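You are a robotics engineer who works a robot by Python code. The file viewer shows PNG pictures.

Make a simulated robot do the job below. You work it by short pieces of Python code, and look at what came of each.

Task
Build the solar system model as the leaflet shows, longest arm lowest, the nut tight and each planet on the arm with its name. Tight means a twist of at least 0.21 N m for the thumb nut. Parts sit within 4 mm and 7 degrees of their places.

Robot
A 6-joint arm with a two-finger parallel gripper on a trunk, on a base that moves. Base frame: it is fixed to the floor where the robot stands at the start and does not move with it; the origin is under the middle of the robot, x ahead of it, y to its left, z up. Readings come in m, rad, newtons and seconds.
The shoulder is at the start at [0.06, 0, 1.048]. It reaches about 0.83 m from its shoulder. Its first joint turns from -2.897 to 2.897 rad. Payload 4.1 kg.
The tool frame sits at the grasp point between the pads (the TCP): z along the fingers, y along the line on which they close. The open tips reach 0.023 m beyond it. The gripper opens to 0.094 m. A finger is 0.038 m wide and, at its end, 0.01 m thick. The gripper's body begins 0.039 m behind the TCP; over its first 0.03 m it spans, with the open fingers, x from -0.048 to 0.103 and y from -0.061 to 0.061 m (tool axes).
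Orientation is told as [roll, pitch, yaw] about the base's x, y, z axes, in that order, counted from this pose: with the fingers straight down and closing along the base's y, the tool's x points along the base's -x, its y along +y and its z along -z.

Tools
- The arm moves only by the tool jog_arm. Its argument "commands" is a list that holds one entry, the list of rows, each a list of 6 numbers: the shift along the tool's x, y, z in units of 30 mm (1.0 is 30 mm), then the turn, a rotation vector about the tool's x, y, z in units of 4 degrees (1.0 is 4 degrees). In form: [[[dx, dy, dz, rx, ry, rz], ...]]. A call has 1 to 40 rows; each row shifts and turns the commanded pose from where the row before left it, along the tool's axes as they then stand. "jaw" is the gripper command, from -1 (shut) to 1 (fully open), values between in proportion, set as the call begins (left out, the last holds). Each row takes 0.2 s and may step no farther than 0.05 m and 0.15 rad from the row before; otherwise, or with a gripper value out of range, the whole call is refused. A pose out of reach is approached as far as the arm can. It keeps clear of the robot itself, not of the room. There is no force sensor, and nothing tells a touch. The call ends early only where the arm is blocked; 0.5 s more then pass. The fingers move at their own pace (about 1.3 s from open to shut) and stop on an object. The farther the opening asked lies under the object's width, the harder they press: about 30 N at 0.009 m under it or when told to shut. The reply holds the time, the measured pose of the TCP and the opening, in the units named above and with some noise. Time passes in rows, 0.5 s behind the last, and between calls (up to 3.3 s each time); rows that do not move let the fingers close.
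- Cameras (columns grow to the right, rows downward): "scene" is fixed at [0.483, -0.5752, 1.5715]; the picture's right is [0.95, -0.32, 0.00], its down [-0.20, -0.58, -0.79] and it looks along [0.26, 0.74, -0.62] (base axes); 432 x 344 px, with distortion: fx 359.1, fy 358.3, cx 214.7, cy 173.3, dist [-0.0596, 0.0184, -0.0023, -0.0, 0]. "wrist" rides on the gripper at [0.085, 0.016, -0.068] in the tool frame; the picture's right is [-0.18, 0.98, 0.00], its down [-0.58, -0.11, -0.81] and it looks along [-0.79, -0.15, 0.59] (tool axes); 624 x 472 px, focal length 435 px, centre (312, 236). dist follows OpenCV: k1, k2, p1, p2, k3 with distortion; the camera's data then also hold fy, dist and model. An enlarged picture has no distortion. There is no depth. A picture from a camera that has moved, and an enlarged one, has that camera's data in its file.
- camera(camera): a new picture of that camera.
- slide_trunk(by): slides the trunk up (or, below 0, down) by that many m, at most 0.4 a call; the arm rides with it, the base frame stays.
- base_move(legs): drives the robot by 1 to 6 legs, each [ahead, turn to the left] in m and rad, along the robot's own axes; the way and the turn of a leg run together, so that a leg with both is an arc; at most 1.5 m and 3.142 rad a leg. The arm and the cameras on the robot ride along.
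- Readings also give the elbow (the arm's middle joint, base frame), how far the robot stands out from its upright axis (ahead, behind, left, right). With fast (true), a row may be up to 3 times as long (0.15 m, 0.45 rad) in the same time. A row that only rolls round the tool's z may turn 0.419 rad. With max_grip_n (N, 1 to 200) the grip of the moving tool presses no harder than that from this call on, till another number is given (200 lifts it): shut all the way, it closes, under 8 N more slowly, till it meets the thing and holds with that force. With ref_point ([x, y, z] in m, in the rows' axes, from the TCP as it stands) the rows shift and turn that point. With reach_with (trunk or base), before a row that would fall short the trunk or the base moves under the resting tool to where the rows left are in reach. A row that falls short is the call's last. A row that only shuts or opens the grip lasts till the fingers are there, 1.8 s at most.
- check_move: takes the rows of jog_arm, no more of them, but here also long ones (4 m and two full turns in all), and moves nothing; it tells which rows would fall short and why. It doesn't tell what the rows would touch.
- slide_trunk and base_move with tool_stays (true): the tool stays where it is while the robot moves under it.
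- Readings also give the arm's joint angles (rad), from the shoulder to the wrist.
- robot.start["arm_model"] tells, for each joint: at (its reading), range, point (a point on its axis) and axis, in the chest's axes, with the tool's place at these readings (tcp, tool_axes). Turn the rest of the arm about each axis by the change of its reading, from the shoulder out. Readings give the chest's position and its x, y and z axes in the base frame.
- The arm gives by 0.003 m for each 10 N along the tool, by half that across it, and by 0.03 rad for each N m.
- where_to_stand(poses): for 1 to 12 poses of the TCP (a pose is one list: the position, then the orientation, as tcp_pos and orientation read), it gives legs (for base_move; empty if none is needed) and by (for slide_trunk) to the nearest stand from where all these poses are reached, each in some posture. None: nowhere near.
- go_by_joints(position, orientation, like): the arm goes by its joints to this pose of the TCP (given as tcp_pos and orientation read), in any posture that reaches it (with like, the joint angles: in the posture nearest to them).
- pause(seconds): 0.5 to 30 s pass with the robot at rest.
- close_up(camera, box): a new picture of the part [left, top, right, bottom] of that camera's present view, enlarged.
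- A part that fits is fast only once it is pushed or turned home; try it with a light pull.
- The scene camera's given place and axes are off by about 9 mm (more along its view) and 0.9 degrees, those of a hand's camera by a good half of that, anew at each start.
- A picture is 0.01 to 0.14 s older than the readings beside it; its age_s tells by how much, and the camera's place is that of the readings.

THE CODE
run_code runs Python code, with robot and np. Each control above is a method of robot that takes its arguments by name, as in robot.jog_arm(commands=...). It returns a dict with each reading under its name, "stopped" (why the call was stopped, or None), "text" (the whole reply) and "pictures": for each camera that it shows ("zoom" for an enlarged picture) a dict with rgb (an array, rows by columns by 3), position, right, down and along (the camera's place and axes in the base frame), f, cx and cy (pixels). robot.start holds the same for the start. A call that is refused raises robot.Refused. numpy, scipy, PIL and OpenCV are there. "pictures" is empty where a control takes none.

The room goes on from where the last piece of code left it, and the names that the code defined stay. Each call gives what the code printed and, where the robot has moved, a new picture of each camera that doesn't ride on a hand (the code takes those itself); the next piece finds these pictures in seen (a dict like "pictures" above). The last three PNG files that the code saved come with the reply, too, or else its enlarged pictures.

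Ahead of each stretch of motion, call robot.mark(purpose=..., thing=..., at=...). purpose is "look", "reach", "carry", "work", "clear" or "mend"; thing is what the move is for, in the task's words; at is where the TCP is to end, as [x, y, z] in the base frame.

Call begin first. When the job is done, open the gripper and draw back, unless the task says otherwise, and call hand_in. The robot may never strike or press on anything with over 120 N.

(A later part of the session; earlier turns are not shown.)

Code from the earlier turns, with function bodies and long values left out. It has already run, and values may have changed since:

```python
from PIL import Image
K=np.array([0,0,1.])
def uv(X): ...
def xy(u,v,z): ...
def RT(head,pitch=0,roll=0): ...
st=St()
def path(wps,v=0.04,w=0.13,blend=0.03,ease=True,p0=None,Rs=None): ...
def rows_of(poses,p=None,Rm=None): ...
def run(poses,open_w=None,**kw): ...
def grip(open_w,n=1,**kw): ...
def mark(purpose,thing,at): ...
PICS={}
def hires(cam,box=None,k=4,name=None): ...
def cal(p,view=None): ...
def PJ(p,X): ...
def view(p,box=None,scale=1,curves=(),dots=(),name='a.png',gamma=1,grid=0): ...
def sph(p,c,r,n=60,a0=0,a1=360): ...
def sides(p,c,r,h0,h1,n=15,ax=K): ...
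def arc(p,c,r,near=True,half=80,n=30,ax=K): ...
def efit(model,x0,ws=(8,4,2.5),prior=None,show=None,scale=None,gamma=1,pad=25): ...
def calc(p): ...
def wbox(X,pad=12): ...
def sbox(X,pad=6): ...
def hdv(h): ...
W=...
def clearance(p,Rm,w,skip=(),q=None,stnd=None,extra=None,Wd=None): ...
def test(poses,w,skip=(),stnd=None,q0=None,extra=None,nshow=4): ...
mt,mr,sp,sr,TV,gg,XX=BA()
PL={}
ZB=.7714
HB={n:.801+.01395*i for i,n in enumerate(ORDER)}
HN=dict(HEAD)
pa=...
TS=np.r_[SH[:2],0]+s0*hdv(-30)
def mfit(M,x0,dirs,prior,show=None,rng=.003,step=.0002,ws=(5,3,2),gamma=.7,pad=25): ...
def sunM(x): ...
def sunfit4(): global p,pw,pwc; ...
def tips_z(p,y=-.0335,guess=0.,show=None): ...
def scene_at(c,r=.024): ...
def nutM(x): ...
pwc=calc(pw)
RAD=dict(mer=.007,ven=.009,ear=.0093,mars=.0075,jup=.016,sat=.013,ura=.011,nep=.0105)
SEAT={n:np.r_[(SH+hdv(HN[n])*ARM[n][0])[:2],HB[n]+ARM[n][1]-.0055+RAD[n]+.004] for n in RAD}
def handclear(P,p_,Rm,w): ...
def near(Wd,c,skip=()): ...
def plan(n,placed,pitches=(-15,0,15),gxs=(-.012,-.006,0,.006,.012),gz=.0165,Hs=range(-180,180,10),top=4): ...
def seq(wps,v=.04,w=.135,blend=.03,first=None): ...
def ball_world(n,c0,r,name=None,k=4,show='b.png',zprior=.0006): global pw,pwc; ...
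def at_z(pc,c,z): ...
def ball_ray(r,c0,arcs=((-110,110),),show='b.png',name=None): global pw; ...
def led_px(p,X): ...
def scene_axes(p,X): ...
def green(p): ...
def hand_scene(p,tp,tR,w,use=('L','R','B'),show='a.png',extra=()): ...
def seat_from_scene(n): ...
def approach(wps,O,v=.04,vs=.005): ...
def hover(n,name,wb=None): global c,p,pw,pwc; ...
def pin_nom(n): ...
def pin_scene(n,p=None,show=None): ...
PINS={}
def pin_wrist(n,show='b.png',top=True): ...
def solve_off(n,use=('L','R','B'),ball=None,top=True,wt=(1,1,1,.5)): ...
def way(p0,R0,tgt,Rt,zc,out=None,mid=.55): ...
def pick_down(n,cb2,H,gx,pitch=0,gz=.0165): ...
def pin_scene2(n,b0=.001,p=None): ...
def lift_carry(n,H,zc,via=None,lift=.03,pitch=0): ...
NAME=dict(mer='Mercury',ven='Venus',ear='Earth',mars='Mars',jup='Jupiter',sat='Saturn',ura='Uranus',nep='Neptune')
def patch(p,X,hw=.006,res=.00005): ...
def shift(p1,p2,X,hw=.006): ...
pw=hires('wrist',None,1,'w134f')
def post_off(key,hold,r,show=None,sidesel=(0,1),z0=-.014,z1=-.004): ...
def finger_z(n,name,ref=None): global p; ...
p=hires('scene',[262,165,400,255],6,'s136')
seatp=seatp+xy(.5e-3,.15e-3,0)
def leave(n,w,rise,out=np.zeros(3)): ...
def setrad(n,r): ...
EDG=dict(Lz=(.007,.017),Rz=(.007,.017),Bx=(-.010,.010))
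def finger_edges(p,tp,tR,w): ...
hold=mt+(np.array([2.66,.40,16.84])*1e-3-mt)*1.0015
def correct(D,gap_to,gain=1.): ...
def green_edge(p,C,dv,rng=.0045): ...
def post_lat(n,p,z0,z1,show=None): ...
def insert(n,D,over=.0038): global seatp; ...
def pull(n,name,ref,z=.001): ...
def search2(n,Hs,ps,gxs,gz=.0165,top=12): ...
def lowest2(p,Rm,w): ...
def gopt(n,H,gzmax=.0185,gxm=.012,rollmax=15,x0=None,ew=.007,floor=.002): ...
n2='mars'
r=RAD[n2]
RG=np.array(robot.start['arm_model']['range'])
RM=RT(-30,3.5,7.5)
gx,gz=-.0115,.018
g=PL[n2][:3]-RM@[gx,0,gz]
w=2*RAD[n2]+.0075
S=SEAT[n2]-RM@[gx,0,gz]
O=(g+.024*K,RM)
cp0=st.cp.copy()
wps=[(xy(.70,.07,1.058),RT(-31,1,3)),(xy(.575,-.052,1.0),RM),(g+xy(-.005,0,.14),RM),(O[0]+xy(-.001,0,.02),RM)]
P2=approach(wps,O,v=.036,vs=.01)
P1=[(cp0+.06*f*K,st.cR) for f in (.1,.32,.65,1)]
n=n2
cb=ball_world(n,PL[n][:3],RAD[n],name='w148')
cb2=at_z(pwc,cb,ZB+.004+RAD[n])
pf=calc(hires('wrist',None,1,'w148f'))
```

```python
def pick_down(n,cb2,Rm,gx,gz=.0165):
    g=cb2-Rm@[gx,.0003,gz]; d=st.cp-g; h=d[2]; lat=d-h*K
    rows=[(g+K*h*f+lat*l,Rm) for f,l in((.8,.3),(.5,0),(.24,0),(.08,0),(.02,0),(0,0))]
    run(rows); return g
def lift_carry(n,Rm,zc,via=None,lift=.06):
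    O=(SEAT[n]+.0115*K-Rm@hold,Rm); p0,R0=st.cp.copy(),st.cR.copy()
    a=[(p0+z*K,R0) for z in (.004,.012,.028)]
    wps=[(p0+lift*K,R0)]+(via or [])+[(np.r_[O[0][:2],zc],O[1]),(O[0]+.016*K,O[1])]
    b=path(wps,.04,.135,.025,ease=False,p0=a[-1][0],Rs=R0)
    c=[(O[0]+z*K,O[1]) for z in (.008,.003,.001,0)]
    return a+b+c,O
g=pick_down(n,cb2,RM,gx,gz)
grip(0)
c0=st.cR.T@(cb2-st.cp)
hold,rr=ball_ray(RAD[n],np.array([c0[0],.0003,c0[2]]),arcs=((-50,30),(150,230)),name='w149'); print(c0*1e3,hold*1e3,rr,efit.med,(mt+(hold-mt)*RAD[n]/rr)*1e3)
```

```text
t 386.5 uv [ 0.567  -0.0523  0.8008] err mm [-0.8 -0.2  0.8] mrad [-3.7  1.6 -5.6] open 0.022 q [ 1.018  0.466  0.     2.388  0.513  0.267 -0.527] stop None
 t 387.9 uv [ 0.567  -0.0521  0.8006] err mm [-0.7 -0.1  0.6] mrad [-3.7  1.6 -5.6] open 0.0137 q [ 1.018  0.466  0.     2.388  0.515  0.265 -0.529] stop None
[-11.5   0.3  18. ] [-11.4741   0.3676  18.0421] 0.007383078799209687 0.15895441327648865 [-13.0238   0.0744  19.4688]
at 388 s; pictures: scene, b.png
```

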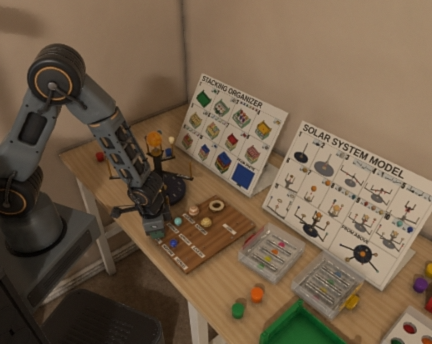

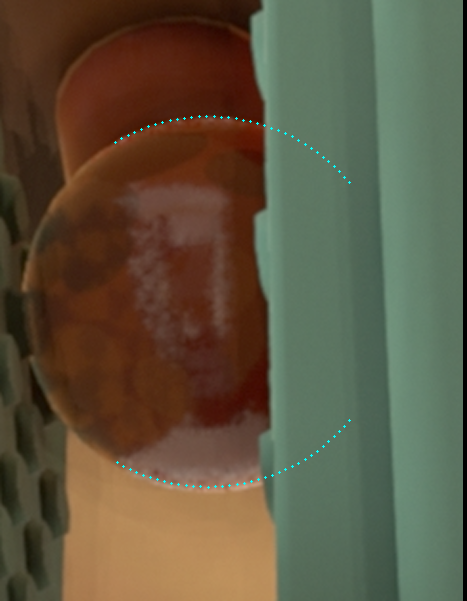

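```python
hold,rr=ball_ray(RAD[n],np.array([c0[0],.0003,c0[2]]),arcs=((-14,65),(115,194)),name='w149'); print(c0*1e3,hold*1e3,rr,efit.med,(mt+(hold-mt)*RAD[n]/rr)*1e3)
W['p_mars']=np.array([[9,9,9,.009]])
P,O=lift_carry(n,RM,1.0,via=[(g+xy(-.004,0,.15),RM),(xy(.575,.02,1.005),RM)],lift=.09)
ex=np.array([[*hold,RAD[n]],[*(hold+[0,0,.005]),RAD[n]]])
test(P,.014,extra=ex,skip=('mars',),nshow=6)
print(np.round([uv(a) for a,_ in P],3))
```

```text
[-11.5   0.3  18. ] [-11.4619   0.274   18.0361] 0.007372823719185559 0.29284194958238546 [-13.1497  -0.047   19.5899]
n 15 ikerr 0.0000 qend [ 0.53 -0.06  0.    2.37  0.14  0.72  0.35] min|q6| 0.27 q4 2.34..2.40 maxstep 0.14 [(12.2, 'ura', 'box', 1), (25.9, 'p_nep', 'finger', 0), (35.4, 'p_ura', 'finger', 0), (45.0, 'p_sun', 'housing', 14), (61.5, 'nut', 'finger', 14), (67.8, 'shaft', 'finger', 14)]
[[ 0.568 -0.052  0.804]
 [ 0.568 -0.052  0.812]
 [ 0.568 -0.052  0.828]
 [ 0.568 -0.052  0.866]
 [ 0.567 -0.052  0.905]
 [ 0.565 -0.049  0.941]
 [ 0.568 -0.027  0.969]
 [ 0.572  0.003  0.992]
 [ 0.581  0.036  1.003]
 [ 0.593  0.071  1.   ]
 [ 0.6    0.089  0.98 ]
 [ 0.6    0.089  0.972]
 [ 0.6    0.089  0.967]
 [ 0.6    0.089  0.965]
 [ 0.6    0.089  0.964]]
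at 388 s; pictures: b.png
```

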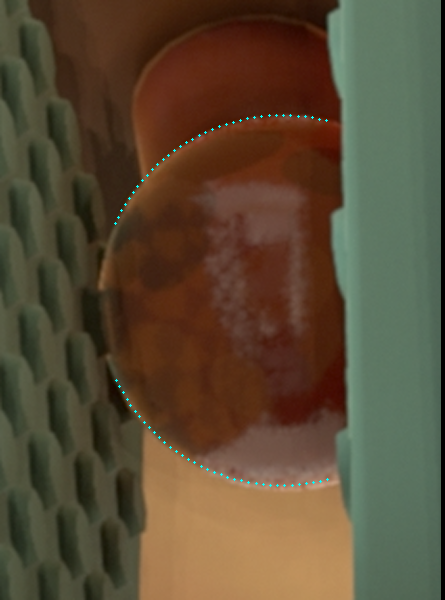

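```python
hold=np.array([-.01152,.0003,.01797])
P,O=lift_carry(n,RM,1.0,via=[(g+xy(-.004,0,.15),RM),(xy(.575,.02,1.005),RM)],lift=.09)
mark('carry','Mars',SEAT[n]-RM@hold)
run(P)
h_,rr=ball_ray(RAD[n],hold,arcs=((-14,65),(115,194)),name='w150',show='c.png'); print('hold',h_*1e3,rr,(mt+(h_-mt)*RAD[n]/rr)*1e3)
EDG.update(Lz=(.007,.017),Rz=(.007,.017),Bx=(-.010,.010))
hover(n,'w151')
D=solve_off(n)
```

```text
t 391.2 uv [0.6006 0.0881 0.9646] err mm [ 0.5 -0.9  0.2] mrad [-3.7  1.6 -5.6] open 0.0137 q [ 0.531 -0.065  0.     2.372  0.133  0.728  0.361] stop None
hold [-11.5133   0.4419  18.0066] 0.007383655780122012 [-13.056    0.1514  19.4255]
L -0.35 12 0.02 | R -3.69 3 0.04 | B -0.36 14 0.12 | 
lat [-0.03 -4.01] y [ 0.38 -0.22 -1.99 -0.07] res [ 0.13 -0.24  0.2   0.78] -> off uv [-1.7288  0.5314] gap 7.076658668684187
at 391 s; pictures: scene, c.png, b.png, a.png
```

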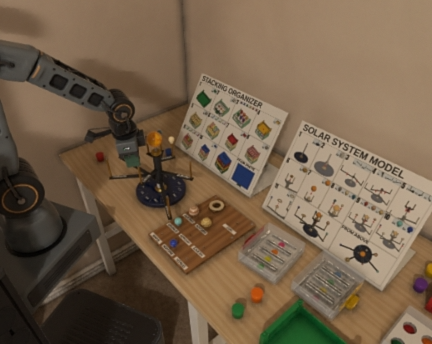

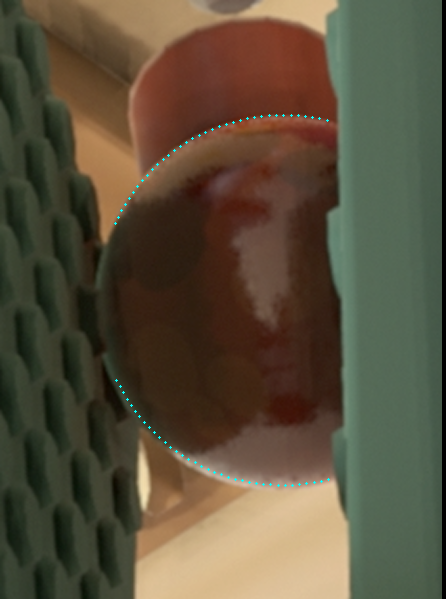

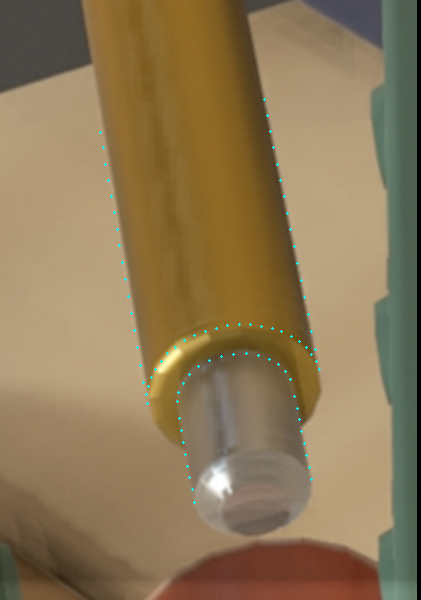

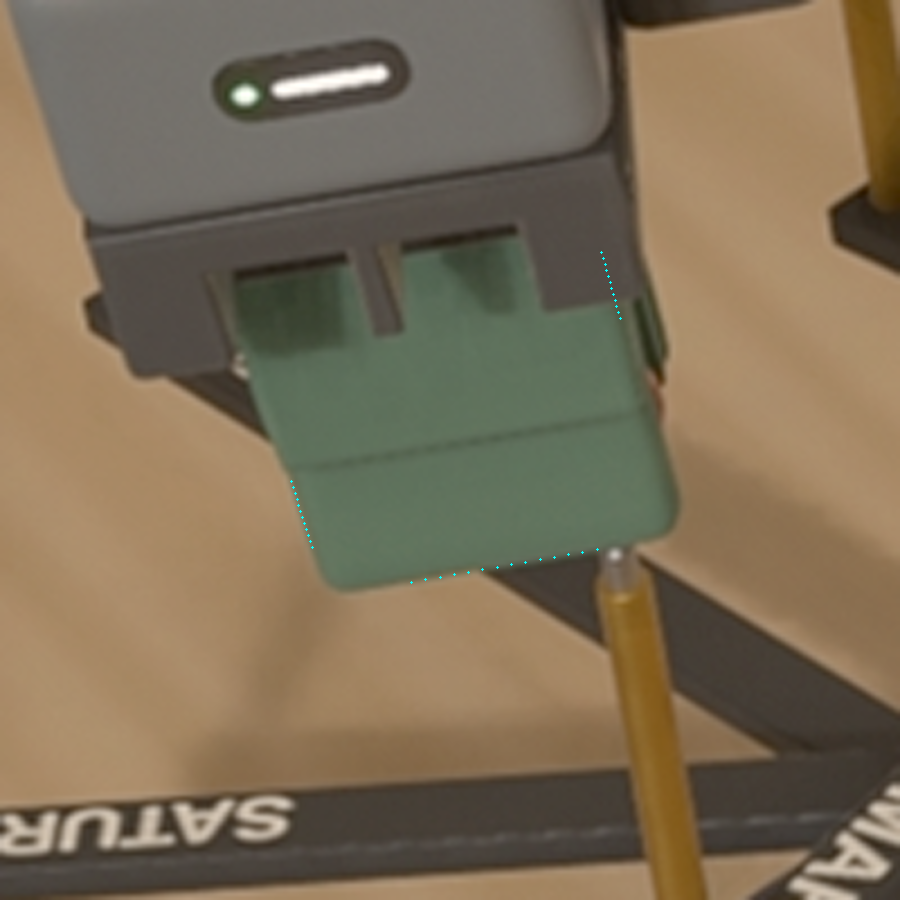

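```python
def finger_edges(p,tp,tR,w):
    l,upv=scene_axes(p,tp); h=w/2; out={}
    sy=-np.sign((tp-p['position'])@tR[:,1])
    for nm,s in(('L',-1),('R',1)):
        cands=[np.array([sx*.016,sy_*(h+.007),0]) for sx in(1,-1) for sy_ in((sy,) if EDG.get('near') else (1,-1))]; a=max(cands,key=lambda v:s*(tR@v)@l)
        z0,z1=EDG[nm+'z']; out[nm]=np.linspace(tp+tR@(a+[0,0,z0]),tp+tR@(a+[0,0,z1]),12)+s*l*.003
    dd=tR[:,0]; nrm=np.cross(dd,tp-p['position']); nrm/=np.linalg.norm(nrm); nrm*=-np.sign(nrm[2])
    out['B']=np.linspace(tp+tR@[EDG['Bx'][0],sy*(h+.007),.020],tp+tR@[EDG['Bx'][1],sy*(h+.007),.020],14)+nrm*.003
    return out,l,upv
EDG.update(near=True,Lz=(.011,.018),Rz=(.011,.018))
D=solve_off(n)
print(round(1e3*(post_lat(n,p,-.03,-.012)-post_lat(n,pa,-.03,-.012)),2), PINS[n])
print(np.degrees(np.arctan2(*uv(st.cp-p['position'])[1::-1])))
```

```text
L -0.36 12 0.02 | R 0.24 12 0.06 | B -0.36 14 0.12 | 
lat [-0.04 -0.08] y [ 0.38 -0.22 -0.03 -0.05] res [-0.05  0.08 -0.06 -0.27] -> off uv [-0.222  -0.2513] gap 5.84190815127587
0.09 [-0.     -0.0001]
64.85412303263605
at 391 s; pictures: b.png, a.png
```

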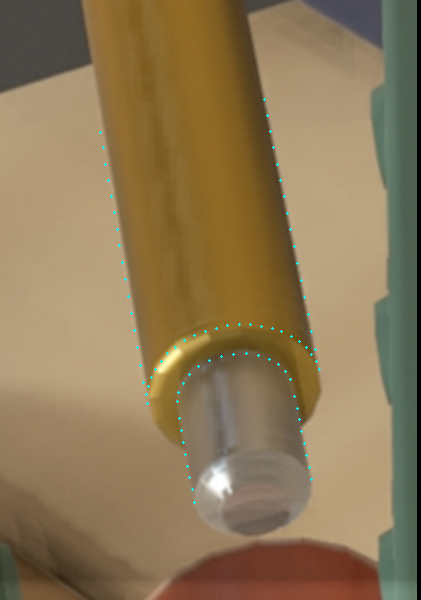

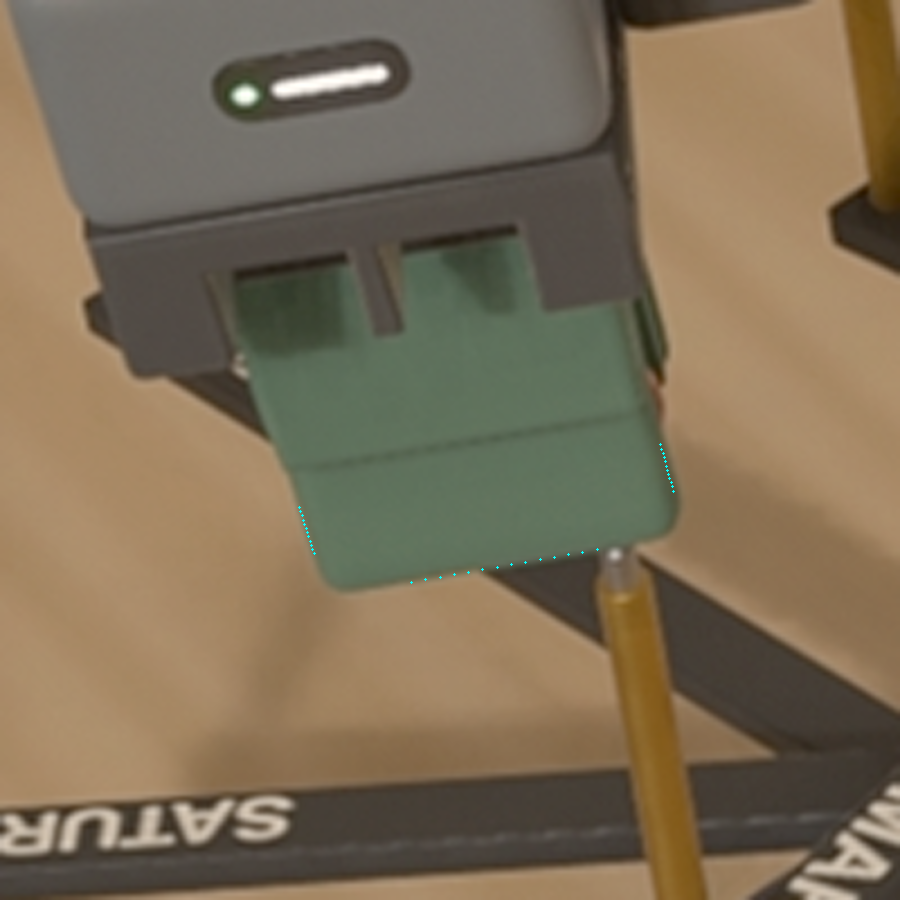

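```python
def neck_fit(n,show='b.png',half=70,rn=.0048):
    c=st.cp+st.cR@hold; X=c-(RAD[n]+.004)*K; l,upv=scene_axes(pwc,X)
    x=mfit(lambda x:[(pwc,arc(pwc,X+x[0]*l+x[1]*upv,rn,True,half,30))],[0,0],[[1,0],[0,1]],(.002,.002),None,rng=.0012,step=.0001,ws=(4,3,2))
    q=PJ(pwc,X)[0]; view(pwc,[q[0]-200,q[1]-260,q[0]+200,q[1]+300],1.6,[arc(pwc,X,rn,True,90,20),sph(pwc,c,RAD[n],40),np.linspace(c,X-.02*K,14),*sides(pwc,X,rn,0,.004,4)],gamma=.7,name=show)
    return x*1e3,efit.med
print(neck_fit(n))
```

```text
(array([0.0217, 0.2392]), np.float64(0.5727943224506509))
at 391 s; pictures: b.png
```

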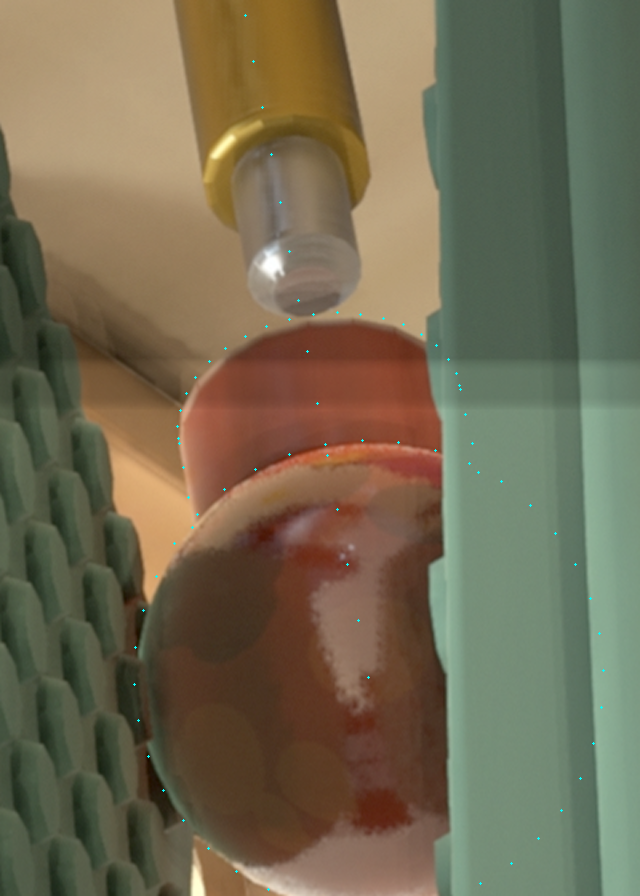

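```python
c=st.cp+st.cR@hold; q=PJ(p,c)[0]
h2=np.array([-.01306,.00015,.01943]); c2=st.cp+st.cR@h2
a1=view(p,[q[0]-10,q[1]-25,q[0]+30,q[1]+25],14,[sph(p,c,.0074,40)],gamma=.7,name=None)
a2=view(p,[q[0]-10,q[1]-25,q[0]+30,q[1]+25],14,[sph(p,c2,.0075,40)],gamma=.7,name=None)
Image.fromarray(np.hstack([a1,a2])).save('a.png')
```

```text
at 391 s; pictures: a.png
```

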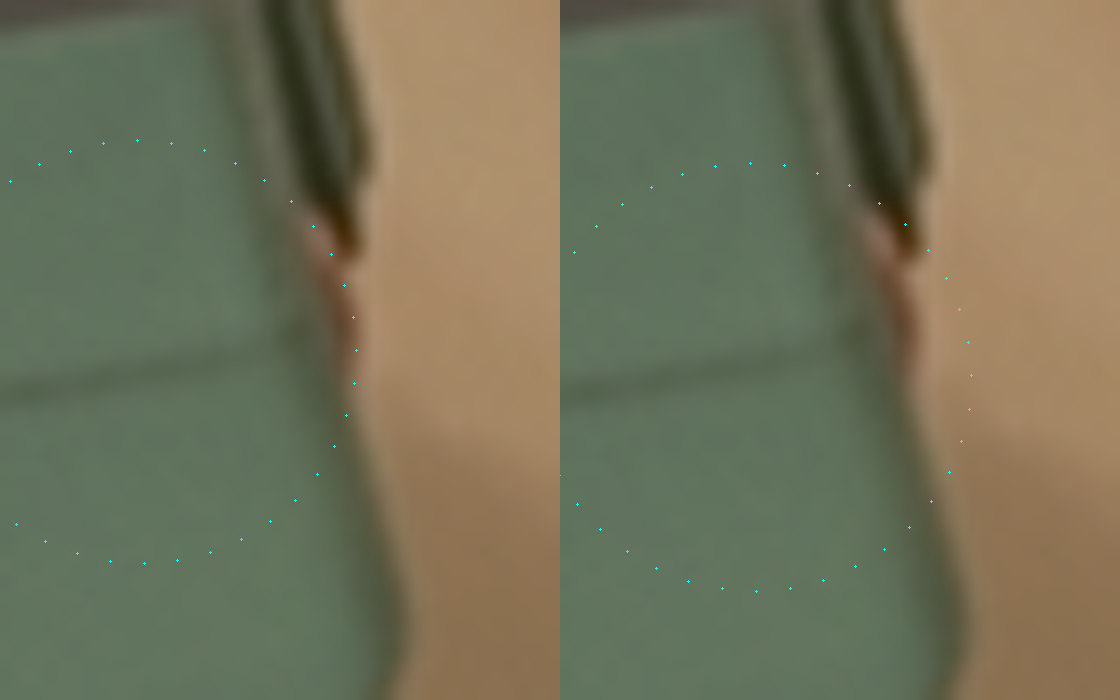

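```python
correct(D,.0016,1.)
hover(n,'w152')
EDG.update(Bx=(-.005,.012))
D=solve_off(n,top=False)
print(round(1e3*(post_lat(n,p,-.03,-.012)-post_lat(n,pa,-.03,-.012)),2))
```

```text
shift [ 0.222   0.2513 -0.    ] down 4.2419081512758705
 t 392.3 uv [0.5997 0.0897 0.9607] err mm [-0.6  0.5  0.5] mrad [-3.7  1.6 -5.6] open 0.0137 q [ 0.527 -0.054  0.     2.375  0.134  0.716  0.361] stop None
L -0.03 12 0.01 | R 0.58 12 0.07 | B 0.81 14 0.13 | 
lat [0.29 0.26] y [-0.37  0.51  0.31  1.12] res [-0.06  0.09 -0.07 -0.35] -> off uv [0.6096 0.5051] gap 2.416147997455471
0.21
at 392 s; pictures: scene, b.png, a.png
```

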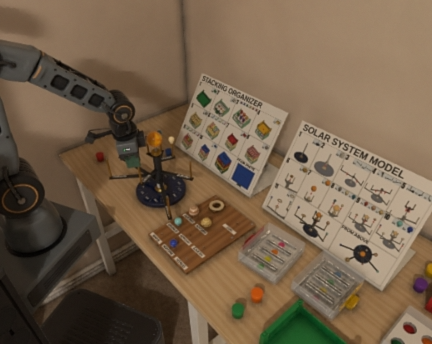

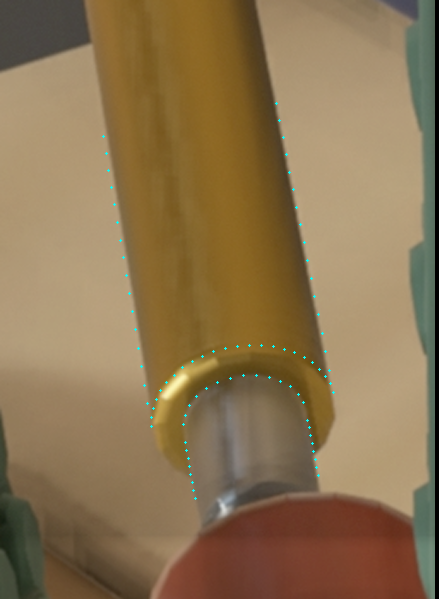

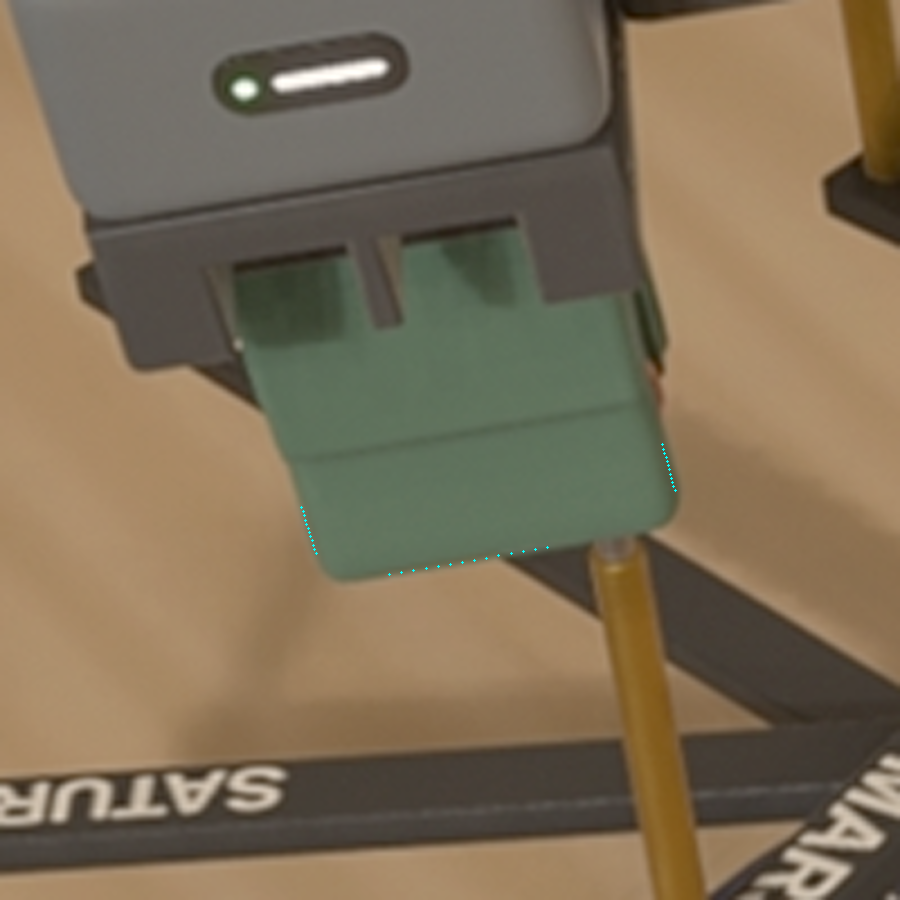

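```python
D=D-xy(.15e-3,-.12e-3,0)
def insert(n,D,over=.0038):
    global seatp
    gap=D[2]-RAD[n]-.004; L=np.r_[D[:2],0]; c0=st.cp.copy(); seatp=c0-L-(gap+.0055)*K
    mark('work',NAME[n],seatp); tot=gap+.0055+over; z0=min(.0007,gap*.4)
    run([(c0-L-z*K,st.cR) for z in np.linspace(z0,tot,int(np.ceil((tot-z0)/.0014))+1)])
insert(n,D)
e=finger_z(n,'s153','s152')
h_=ball_ray(RAD[n],hold,arcs=((-14,65),(115,194)),name='w153')[0]; print(h_*1e3)
c=seatp+st.cR@hold; q=PJ(p,c)[0]; view(p,[q[0]-100,q[1]-80,q[0]+100,q[1]+180],3.5,gamma=.7,name='a.png');
def post_off2(n,key,show='c.png',sel=(0,1)):
    pw_=hires('wrist',wbox([st.cp+st.cR@hold-.02*K],26),6,key); pc=calc(pw_); X=st.cp+st.cR@hold-(RAD[n]+.004)*K; l,upv=scene_axes(pc,X)
    x=mfit(lambda x:[(pc,sides(pc,X+x[0]*l,.0029,-.016,-.007,14)[i]) for i in sel],[0.],[[1]],(.003,),show,rng=.0012,step=.0001,ws=(3,2),pad=100); return x[0]*1e3
print(post_off2(n,'w153b'))
```

```text
t 394.4 uv [0.5987 0.0879 0.9528] err mm [-1.2 -0.7  4.4] mrad [-0.3 -2.9 -5.3] open 0.0137 q [ 0.531 -0.038  0.     2.391  0.141  0.679  0.351] stop None
L -0.61 12 0.02 | R 0.05 12 0.05 | B -0.20 14 0.02 | 
cmd z -3.80 lat -0.28 B -0.20 arm [ 0.11 -0.57  0.94]
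[-11.5901   0.399   17.9142]
-0.0797169425319157
at 394 s; pictures: scene, b.png, a.png, c.png
```

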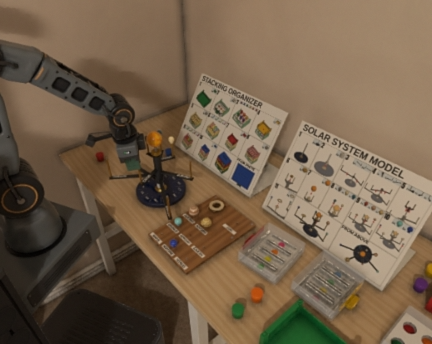

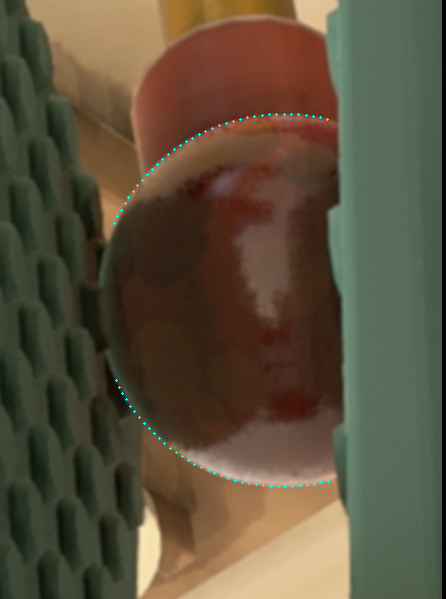

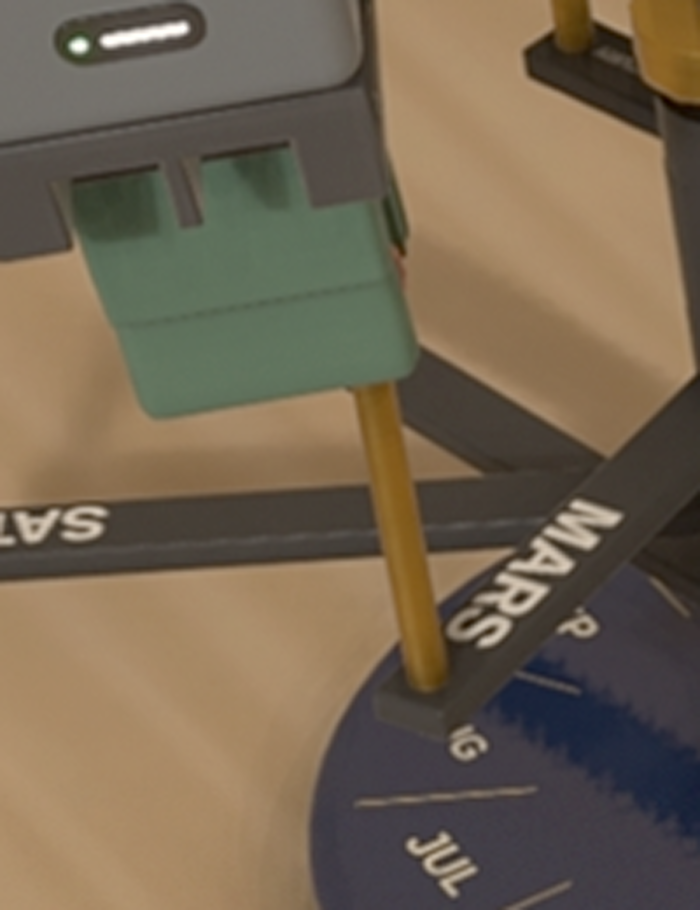

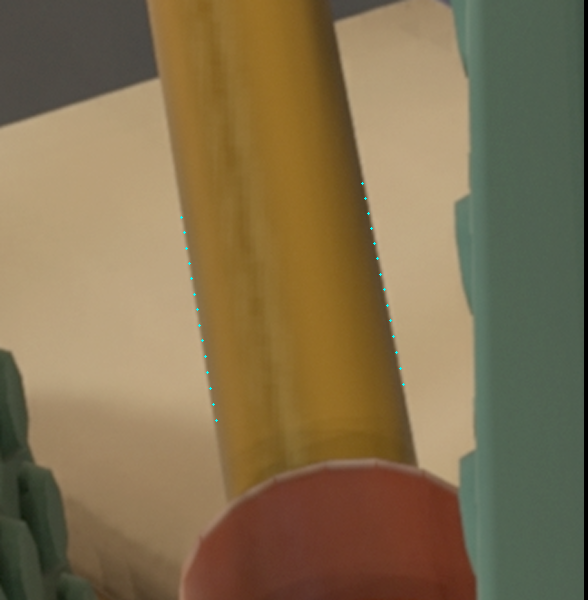

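```python
e=pull(n,'s154','s153',.0011)
for k in('s153','s154'): print(k,'static',np.round(shift(cal(PICS['s152']),cal(PICS[k]),np.r_[(TS+hdv(143.6)*.115)[:2],HB['sat']+.006],.008),2),'arm',np.round(shift(cal(PICS['s152']),cal(PICS[k]),np.r_[(TS+hdv(HN[n])*.075)[:2],HB[n]+.006],.005),2))
```

```text
t 395.4 uv [0.6003 0.0877 0.9526] err mm [ 0.4 -1.  -0.7] mrad [-1.3 -2.8 -3.4] open 0.0137 q [ 0.531 -0.04   0.     2.389  0.141  0.684  0.349] stop None
L -0.20 12 0.01 | R 0.42 12 0.07 | B 0.34 14 0.02 | 
cmd z 1.10 lat 0.11 B 0.34 arm [0.1  0.21 0.99]
s153 static [ 0.01 -0.02  1.  ] arm [ 0.27 -0.67  0.99]
s154 static [-0.06 -0.12  1.  ] arm [ 0.33 -0.42  0.99]
at 395 s; pictures: scene, 1429_zoom.png, 1430_zoom.png
```

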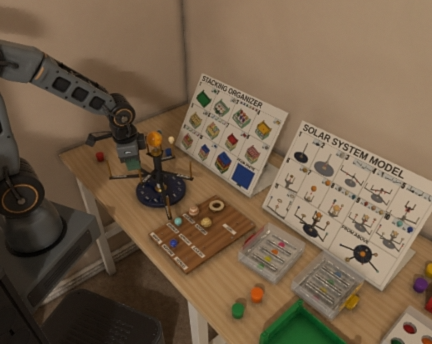

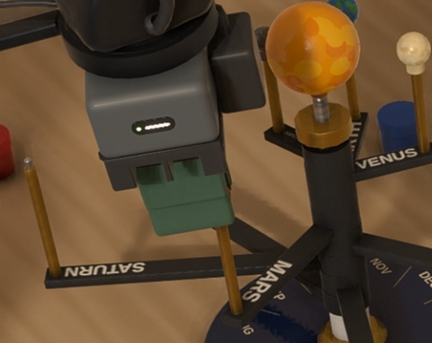

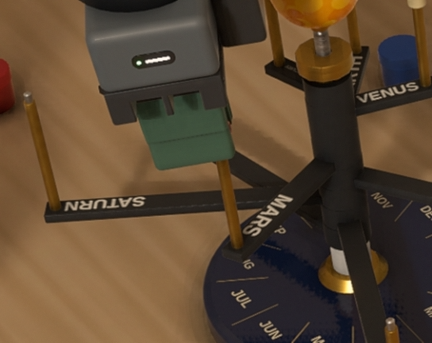

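```python
print(post_off2(n,'w154b'))
print('finger',np.round(shift(cal(PICS['s153']),cal(PICS['s154']),seatp+RM@[-.016,.017,.019],.004),2),np.round(shift(cal(PICS['s153']),cal(PICS['s154']),seatp+RM@[-.016,-.017,.019],.004),2))
print('post',[round(1e3*post_lat(n,cal(PICS[k]),-.03,-.016),2) for k in('s152','s153','s154')])
W['p_mars']=np.array([[*SEAT['mars'],RAD['mars']]])
for m in('jup','sat'):
    r=RAD[m]; P_=near(W,PL[m][:3],('p_'+m,)); P1_=near(W,SEAT[m],('p_'+m,m))
    for gx_ in (-.006,0,.006):
        print(m,gx_,[(H,round(1e3*min(handclear(P_,PL[m][:3]-RT(H)@[gx_,0,.014]+k*K,RT(H),2*r+.008) for k in(0,.02,.05))),round(1e3*min(handclear(P1_,SEAT[m]-RT(H)@[gx_,0,.014]+k*K,RT(H),2*r+.008) for k in(0,.02)))) for H in range(-110,11,10)])
print(W['p_sat'],W['p_jup'],uv(W['ring'][:,:3].mean(0)))
```

```text
-0.04019083350076997
finger [0.38 0.48 0.99] [0.3  0.46 0.99]
post [np.float64(0.18), np.float64(0.21), np.float64(0.46)]
jup -0.006 [(-110, -5, 38), (-100, 1, 42), (-90, 12, 46), (-80, 10, 32), (-70, 10, 20), (-60, 9, 16), (-50, 8, 16), (-40, 11, 16), (-30, 8, 22), (-20, 8, 33), (-10, 10, 37), (0, -4, 38), (10, -6, 41)]
jup 0 [(-110, -10, 42), (-100, 0, 47), (-90, 12, 45), (-80, 10, 33), (-70, 8, 22), (-60, 7, 18), (-50, 9, 18), (-40, 6, 18), (-30, 5, 22), (-20, 7, 32), (-10, 10, 40), (0, -4, 40), (10, -8, 41)]
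jup 0.006 [(-110, -13, 47), (-100, -1, 49), (-90, 12, 44), (-80, 10, 34), (-70, 6, 25), (-60, 4, 21), (-50, 4, 21), (-40, 2, 20), (-30, 3, 23), (-20, 7, 32), (-10, 10, 40), (0, -2, 42), (10, -13, 41)]
sat -0.006 [(-110, 14, 78), (-100, 13, 75), (-90, 13, 74), (-80, 17, 76), (-70, 13, 80), (-60, 9, 85), (-50, 4, 83), (-40, 3, 83), (-30, -10, 85), (-20, -10, 84), (-10, 8, 83), (0, 13, 83), (10, 12, 84)]
sat 0 [(-110, 19, 78), (-100, 19, 74), (-90, 18, 72), (-80, 23, 72), (-70, 19, 75), (-60, 15, 81), (-50, 10, 78), (-40, 7, 77), (-30, -8, 79), (-20, -11, 78), (-10, 7, 77), (0, 13, 79), (10, 12, 79)]
sat 0.006 [(-110, 25, 78), (-100, 25, 73), (-90, 23, 69), (-80, 29, 68), (-70, 25, 70), (-60, 21, 75), (-50, 16, 73), (-40, 11, 72), (-30, -7, 73), (-20, -8, 72), (-10, 6, 72), (0, 13, 74), (10, 12, 73)]
[[0.6918 0.1589 0.7888 0.0157]] [[0.6693 0.2146 0.7914 0.016 ]] [ 0.768 -0.062  0.781]
at 395 s; pictures: c.png
```

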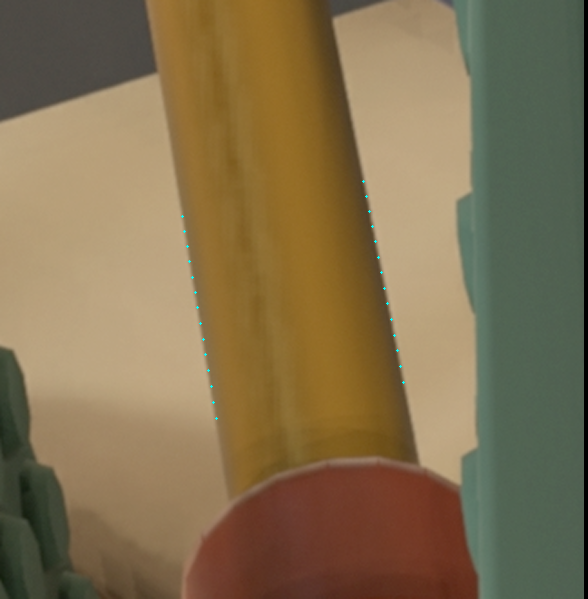

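```python
m='jup'; r=RAD[m]; P_=near(W,PL[m][:3],('p_'+m,)); out=[]
for H in range(-100,1,5):
    for pt_ in(-6,0,6):
        for ro in(-6,0,6):
            for gx_ in(-.010,-.005,0,.005):
                Rm=RT(H,pt_,ro); g_=PL[m][:3]-Rm@[gx_,0,.014]
                out.append((round(1e3*min(handclear(P_,g_+k*K,Rm,2*r+.008) for k in(0,.02,.05,.08)),1),H,pt_,ro,gx_))
out.sort(reverse=True); print(out[:12]); print([o for o in out if o[2]==0 and o[3]==0][:8]); print([o for o in out if -50<=o[1]<=-10][:10])
```

```text
[(np.float64(12.5), -5, 6, -6, 0.005), (np.float64(12.5), -5, 6, -6, 0), (np.float64(12.5), -5, 6, -6, -0.005), (np.float64(12.5), -5, 6, -6, -0.01), (np.float64(12.3), -5, 0, -6, 0.005), (np.float64(12.3), -5, 0, -6, 0), (np.float64(12.3), -5, 0, -6, -0.005), (np.float64(12.3), -5, 0, -6, -0.01), (np.float64(12.2), -25, 6, -6, -0.01), (np.float64(12.2), -30, 0, -6, -0.01), (np.float64(12.1), -5, -6, -6, 0.005), (np.float64(12.1), -5, -6, -6, 0)]
[(np.float64(12.0), -90, 0, 0, 0.005), (np.float64(12.0), -90, 0, 0, 0), (np.float64(12.0), -90, 0, 0, -0.005), (np.float64(12.0), -90, 0, 0, -0.01), (np.float64(11.8), -70, 0, 0, -0.01), (np.float64(11.4), -75, 0, 0, -0.01), (np.float64(11.3), -85, 0, 0, 0.005), (np.float64(11.3), -85, 0, 0, 0)]
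[(np.float64(12.2), -25, 6, -6, -0.01), (np.float64(12.2), -30, 0, -6, -0.01), (np.float64(12.1), -10, 6, -6, 0.005), (np.float64(12.1), -10, 6, -6, 0), (np.float64(12.1), -10, 6, -6, -0.005), (np.float64(12.1), -10, 6, -6, -0.01), (np.float64(11.8), -40, 0, -6, -0.005), (np.float64(11.7), -10, 0, -6, 0.005), (np.float64(11.7), -10, 0, -6, 0), (np.float64(11.7), -10, 0, -6, -0.005)]
at 395 s; pictures: none, as the robot has not moved
```

```python
n2='jup'; RM2=RT(-40); gx,gz=-.006,.014; w=2*RAD[n2]+.008
g=PL[n2][:3]-RM2@[gx,0,gz]; O=(g+.036*K,RM2)
cp0=st.cp.copy(); st.cp=cp0+.04*K
wps=[(xy(.66,-.01,1.0),RT(-36,1,2)),(g+.165*K,RM2),(O[0]+.02*K,RM2)]
P2=approach(wps,O,v=.036,vs=.01); st.cp=cp0
P1=[(cp0+.04*f*K,st.cR) for f in (.1,.32,.65,1)]
test(P1+P2,w,skip=('p_mars','mars'),nshow=6); test(P2[1:],w,nshow=6)
test([(g+k*K,RM2) for k in(.03,.015,0)],w,skip=('p_jup',))
print(np.round([uv(a) for a,_ in P2],3))
```

```text
n 18 ikerr 0.0000 qend [ 0.81  0.58  0.    1.92 -0.    0.64  0.35] min|q6| 0.64 q4 1.88..2.38 maxstep 0.10 [(17.6, 'p_jup', 'finger', 17), (26.4, 'p_sat', 'finger', 17), (28.2, 'p_ura', 'finger', 17), (32.5, 'ura', 'housing', 13), (36.5, 'jup', 'housing', 12), (36.6, 'p_sun', 'finger', 4)]
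n 13 ikerr 0.0000 qend [ 0.81  0.58  0.    1.92 -0.    0.64  0.35] min|q6| 0.64 q4 1.88..2.21 maxstep 0.10 [(17.6, 'p_jup', 'finger', 12), (26.4, 'p_sat', 'finger', 12), (28.2, 'p_ura', 'finger', 12), (32.5, 'ura', 'housing', 8), (33.6, 'p_mars', 'cam', 8), (36.5, 'jup', 'housing', 7)]
n 3 ikerr 0.0000 qend [ 0.81  0.67  0.    1.91 -0.    0.56  0.35] min|q6| 0.56 q4 1.91..1.92 maxstep 0.04 [(10.6, 'p_ura', 'finger', 2), (11.3, 'p_sat', 'finger', 2), (18.4, 'ring', 'finger', 2), (31.2, 'jup', 'housing', 2)]
[[ 0.609  0.074  0.994]
 [ 0.627  0.045  0.996]
 [ 0.644  0.016  0.998]
 [ 0.663 -0.012  0.995]
 [ 0.682 -0.036  0.982]
 [ 0.694 -0.051  0.959]
 [ 0.696 -0.053  0.927]
 [ 0.696 -0.053  0.892]
 [ 0.696 -0.053  0.87 ]
 [ 0.696 -0.053  0.861]
 [ 0.696 -0.053  0.855]
 [ 0.696 -0.053  0.848]
 [ 0.696 -0.053  0.844]
 [ 0.696 -0.053  0.841]]
at 395 s; pictures: none, as the robot has not moved
```

```python
leave('mars',.024,.04)
n=n2; RM=RM2; mark('reach','Jupiter',g)
run(P2,w)
cb=ball_world(n,PL[n][:3],RAD[n],name='w155',k=3); cb2=at_z(pwc,cb,ZB+.004+RAD[n]); print(uv(cb),uv(cb2),uv(PL[n][:3]),efit.med)
pf=calc(hires('wrist',None,1,'w155f')); view(pf,scale=1.3,name='a.png');
```

```text
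t 396.2 uv [0.5972 0.0887 0.9542] err mm [-2.7  0.1  0.9] mrad [ 0.7 -3.  -5.3] open 0.0245 q [ 0.531 -0.045  0.     2.393  0.141  0.684  0.347] stop None
 t 397.4 uv [0.5987 0.0875 0.9948] err mm [-1.1 -1.1  1.5] mrad [ 1.  -1.1 -4.3] open 0.0245 q [ 0.532 -0.131  0.     2.335  0.122  0.827  0.374] stop None
 t 400.5 uv [ 0.6945 -0.0544  0.8414] err mm [-1.5 -1.7 -0. ] mrad [ 2.3 -2.8  1.2] open 0.0402 q [0.812 0.579 0.    1.922 0.002 0.637 0.344] stop None
[ 0.6999 -0.057   0.7913] [ 0.6998 -0.0569  0.7914] [ 0.7006 -0.0566  0.7914] 0.314177679902103
at 401 s; pictures: scene, b.png, a.png
```

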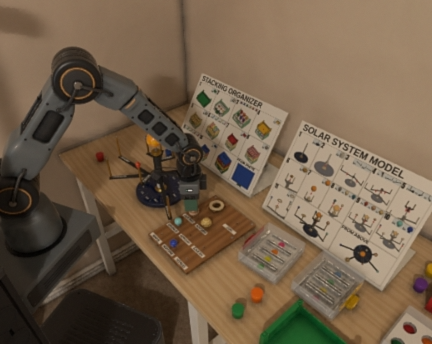

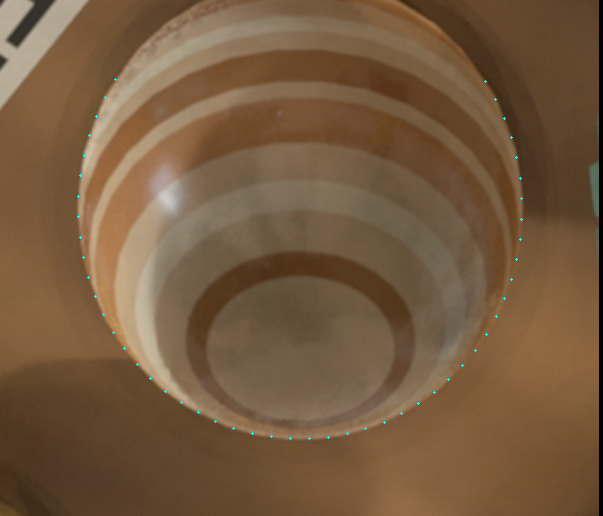

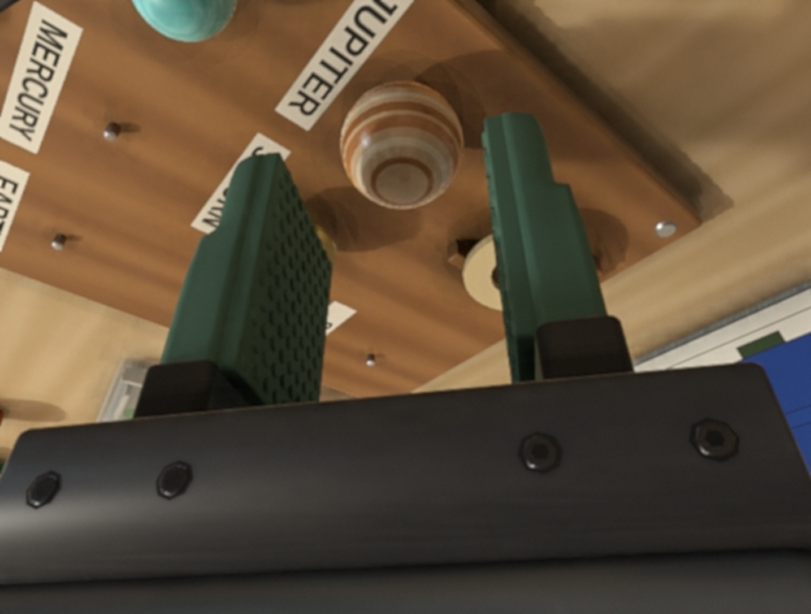

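```python
g=pick_down(n,cb2,RM,gx,gz)
grip(0)
c0=st.cR.T@(cb2-st.cp)
hold,rr=ball_ray(RAD[n],np.array([c0[0],.0003,c0[2]]),arcs=((-45,60),(120,225)),name='w156'); print(c0*1e3,hold*1e3,rr,efit.med,(mt+(hold-mt)*RAD[n]/rr)*1e3)
W['p_jup']=np.array([[9,9,9,.009]])
RP=RT(-30)
P,O=lift_carry(n,RP,1.0,via=[(g+xy(.004,0,.165),RM),(g+xy(.028,.035,.195),RT(-34))],lift=.10)
ex=np.array([[*hold,RAD[n]],[*(hold+[0,0,.005]),RAD[n]]])
test(P[:-5],.03,extra=ex,nshow=6); test(P[-5:],.03,extra=ex,skip=('jup',),nshow=6)
print(np.round([uv(a) for a,_ in P],3))
```

```text
t 402.0 uv [ 0.6944 -0.0539  0.8055] err mm [-0.7 -0.6  0.1] mrad [ 2.3 -2.8  1.2] open 0.0402 q [0.812 0.667 0.    1.915 0.003 0.559 0.344] stop None
 t 402.8 uv [ 0.6945 -0.0539  0.8054] err mm [-0.6 -0.6  0. ] mrad [ 2.3 -2.8  1.2] open 0.0295 q [0.812 0.667 0.    1.915 0.003 0.557 0.344] stop None
[-6.   0.3 14. ] [-5.9687  0.2818 14.0296] 0.016025969156570983 0.22496333463805968 [-5.8191  0.3119 13.8902]
n 9 ikerr 0.0000 qend [0.66 0.36 0.   1.71 0.   1.07 0.35] min|q6| 0.57 q4 1.71..1.92 maxstep 0.10 [(12.9, 'p_ura', 'finger', 0), (14.7, 'p_sat', 'finger', 0), (20.6, 'ring', 'finger', 0), (31.9, 'ura', 'housing', 0), (32.4, 'jup', 'housing', 0), (34.4, 'p_mars', 'cam', 3)]
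n 5 ikerr 0.0000 qend [0.62 0.43 0.   1.73 0.   0.98 0.36] min|q6| 0.98 q4 1.72..1.73 maxstep 0.02 [(31.6, 'p_sun', 'cam', 4), (37.5, 'p_ven', 'finger', 2), (43.0, 'ven', 'finger', 4), (68.0, 'nut', 'finger', 4), (73.0, 'p_mer', 'cam', 4), (73.2, 'mer', 'finger', 4)]
[[ 0.695 -0.053  0.809]
 [ 0.695 -0.053  0.817]
 [ 0.695 -0.053  0.833]
 [ 0.695 -0.053  0.87 ]
 [ 0.696 -0.053  0.906]
 [ 0.697 -0.053  0.943]
 [ 0.705 -0.045  0.974]
 [ 0.72  -0.022  0.994]
 [ 0.738  0.005  0.998]
 [ 0.746  0.019  0.977]
 [ 0.746  0.019  0.969]
 [ 0.746  0.019  0.964]
 [ 0.746  0.019  0.962]
 [ 0.746  0.019  0.961]]
at 403 s; pictures: scene, b.png
```

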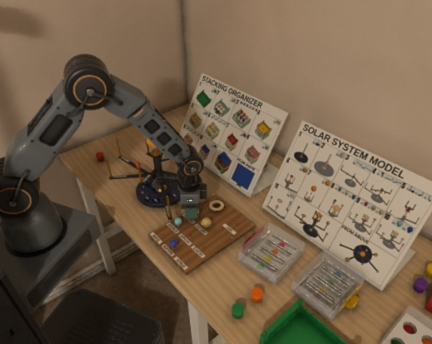

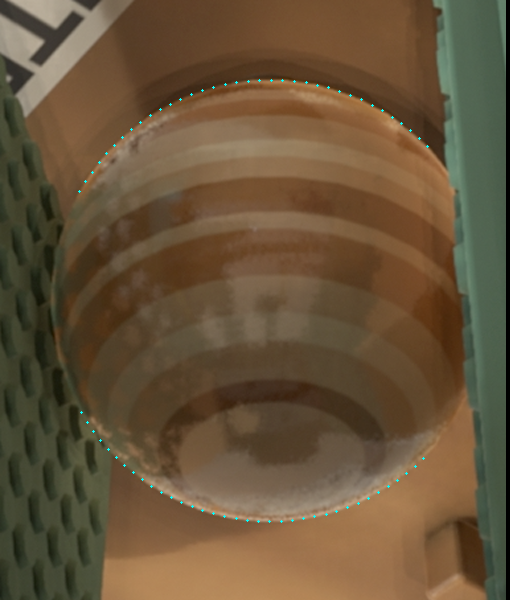

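```python
hold=np.array([-.00592,.00029,.01399]); RM=RP
P,O=lift_carry(n,RP,1.0,via=[(g+xy(.004,0,.165),st.cR),(g+xy(.028,.035,.195),RT(-34))],lift=.10)
mark('carry','Jupiter',SEAT[n]-RM@hold)
run(P)
h_,rr=ball_ray(RAD[n],hold,arcs=((-45,60),(120,225)),name='w157',show='c.png'); print('hold',h_*1e3,rr,(mt+(h_-mt)*RAD[n]/rr)*1e3)
def hover(n,name,wb=None):
    global pw,pwc,p,c
    c=st.cp+st.cR@hold; T=pin_nom(n)
    pw=hires('wrist',wb or wbox([c-(RAD[n]+.002)*K,T-.022*K],26),6,name); pwc=calc(pw)
    p=cal(hires('scene',sbox([c+.04*K,c-.05*K],22),6,'s'+name[1:]))
EDG.update(near=True,Lz=(.011,.018),Rz=(.011,.018),Bx=(-.010,.010))
hover(n,'w158')
D=solve_off(n)
print(round(1e3*(post_lat(n,p,-.03,-.012)-post_lat(n,pa,-.03,-.012)),2))
```

```text
t 406.1 uv [0.7475 0.0188 0.9621] err mm [ 1.5 -0.   0.9] mrad [-0.6  3.1 -3.4] open 0.0295 q [0.623 0.428 0.    1.73  0.    0.984 0.365] stop None
hold [-5.8775  0.2729 14.0319] 0.01580808450287149 [-6.9976  0.047  15.0769]
L -0.01 12 0.02 | R 0.68 12 0.04 | B -0.09 14 0.06 | 
lat [0.31 0.36] y [-1.12 -0.55  0.37 -0.06] res [-0.01  0.06 -0.05 -0.13] -> off uv [0.9172 0.7055] gap 4.965376272293788
0.29
at 406 s; pictures: scene, c.png, b.png, a.png
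```

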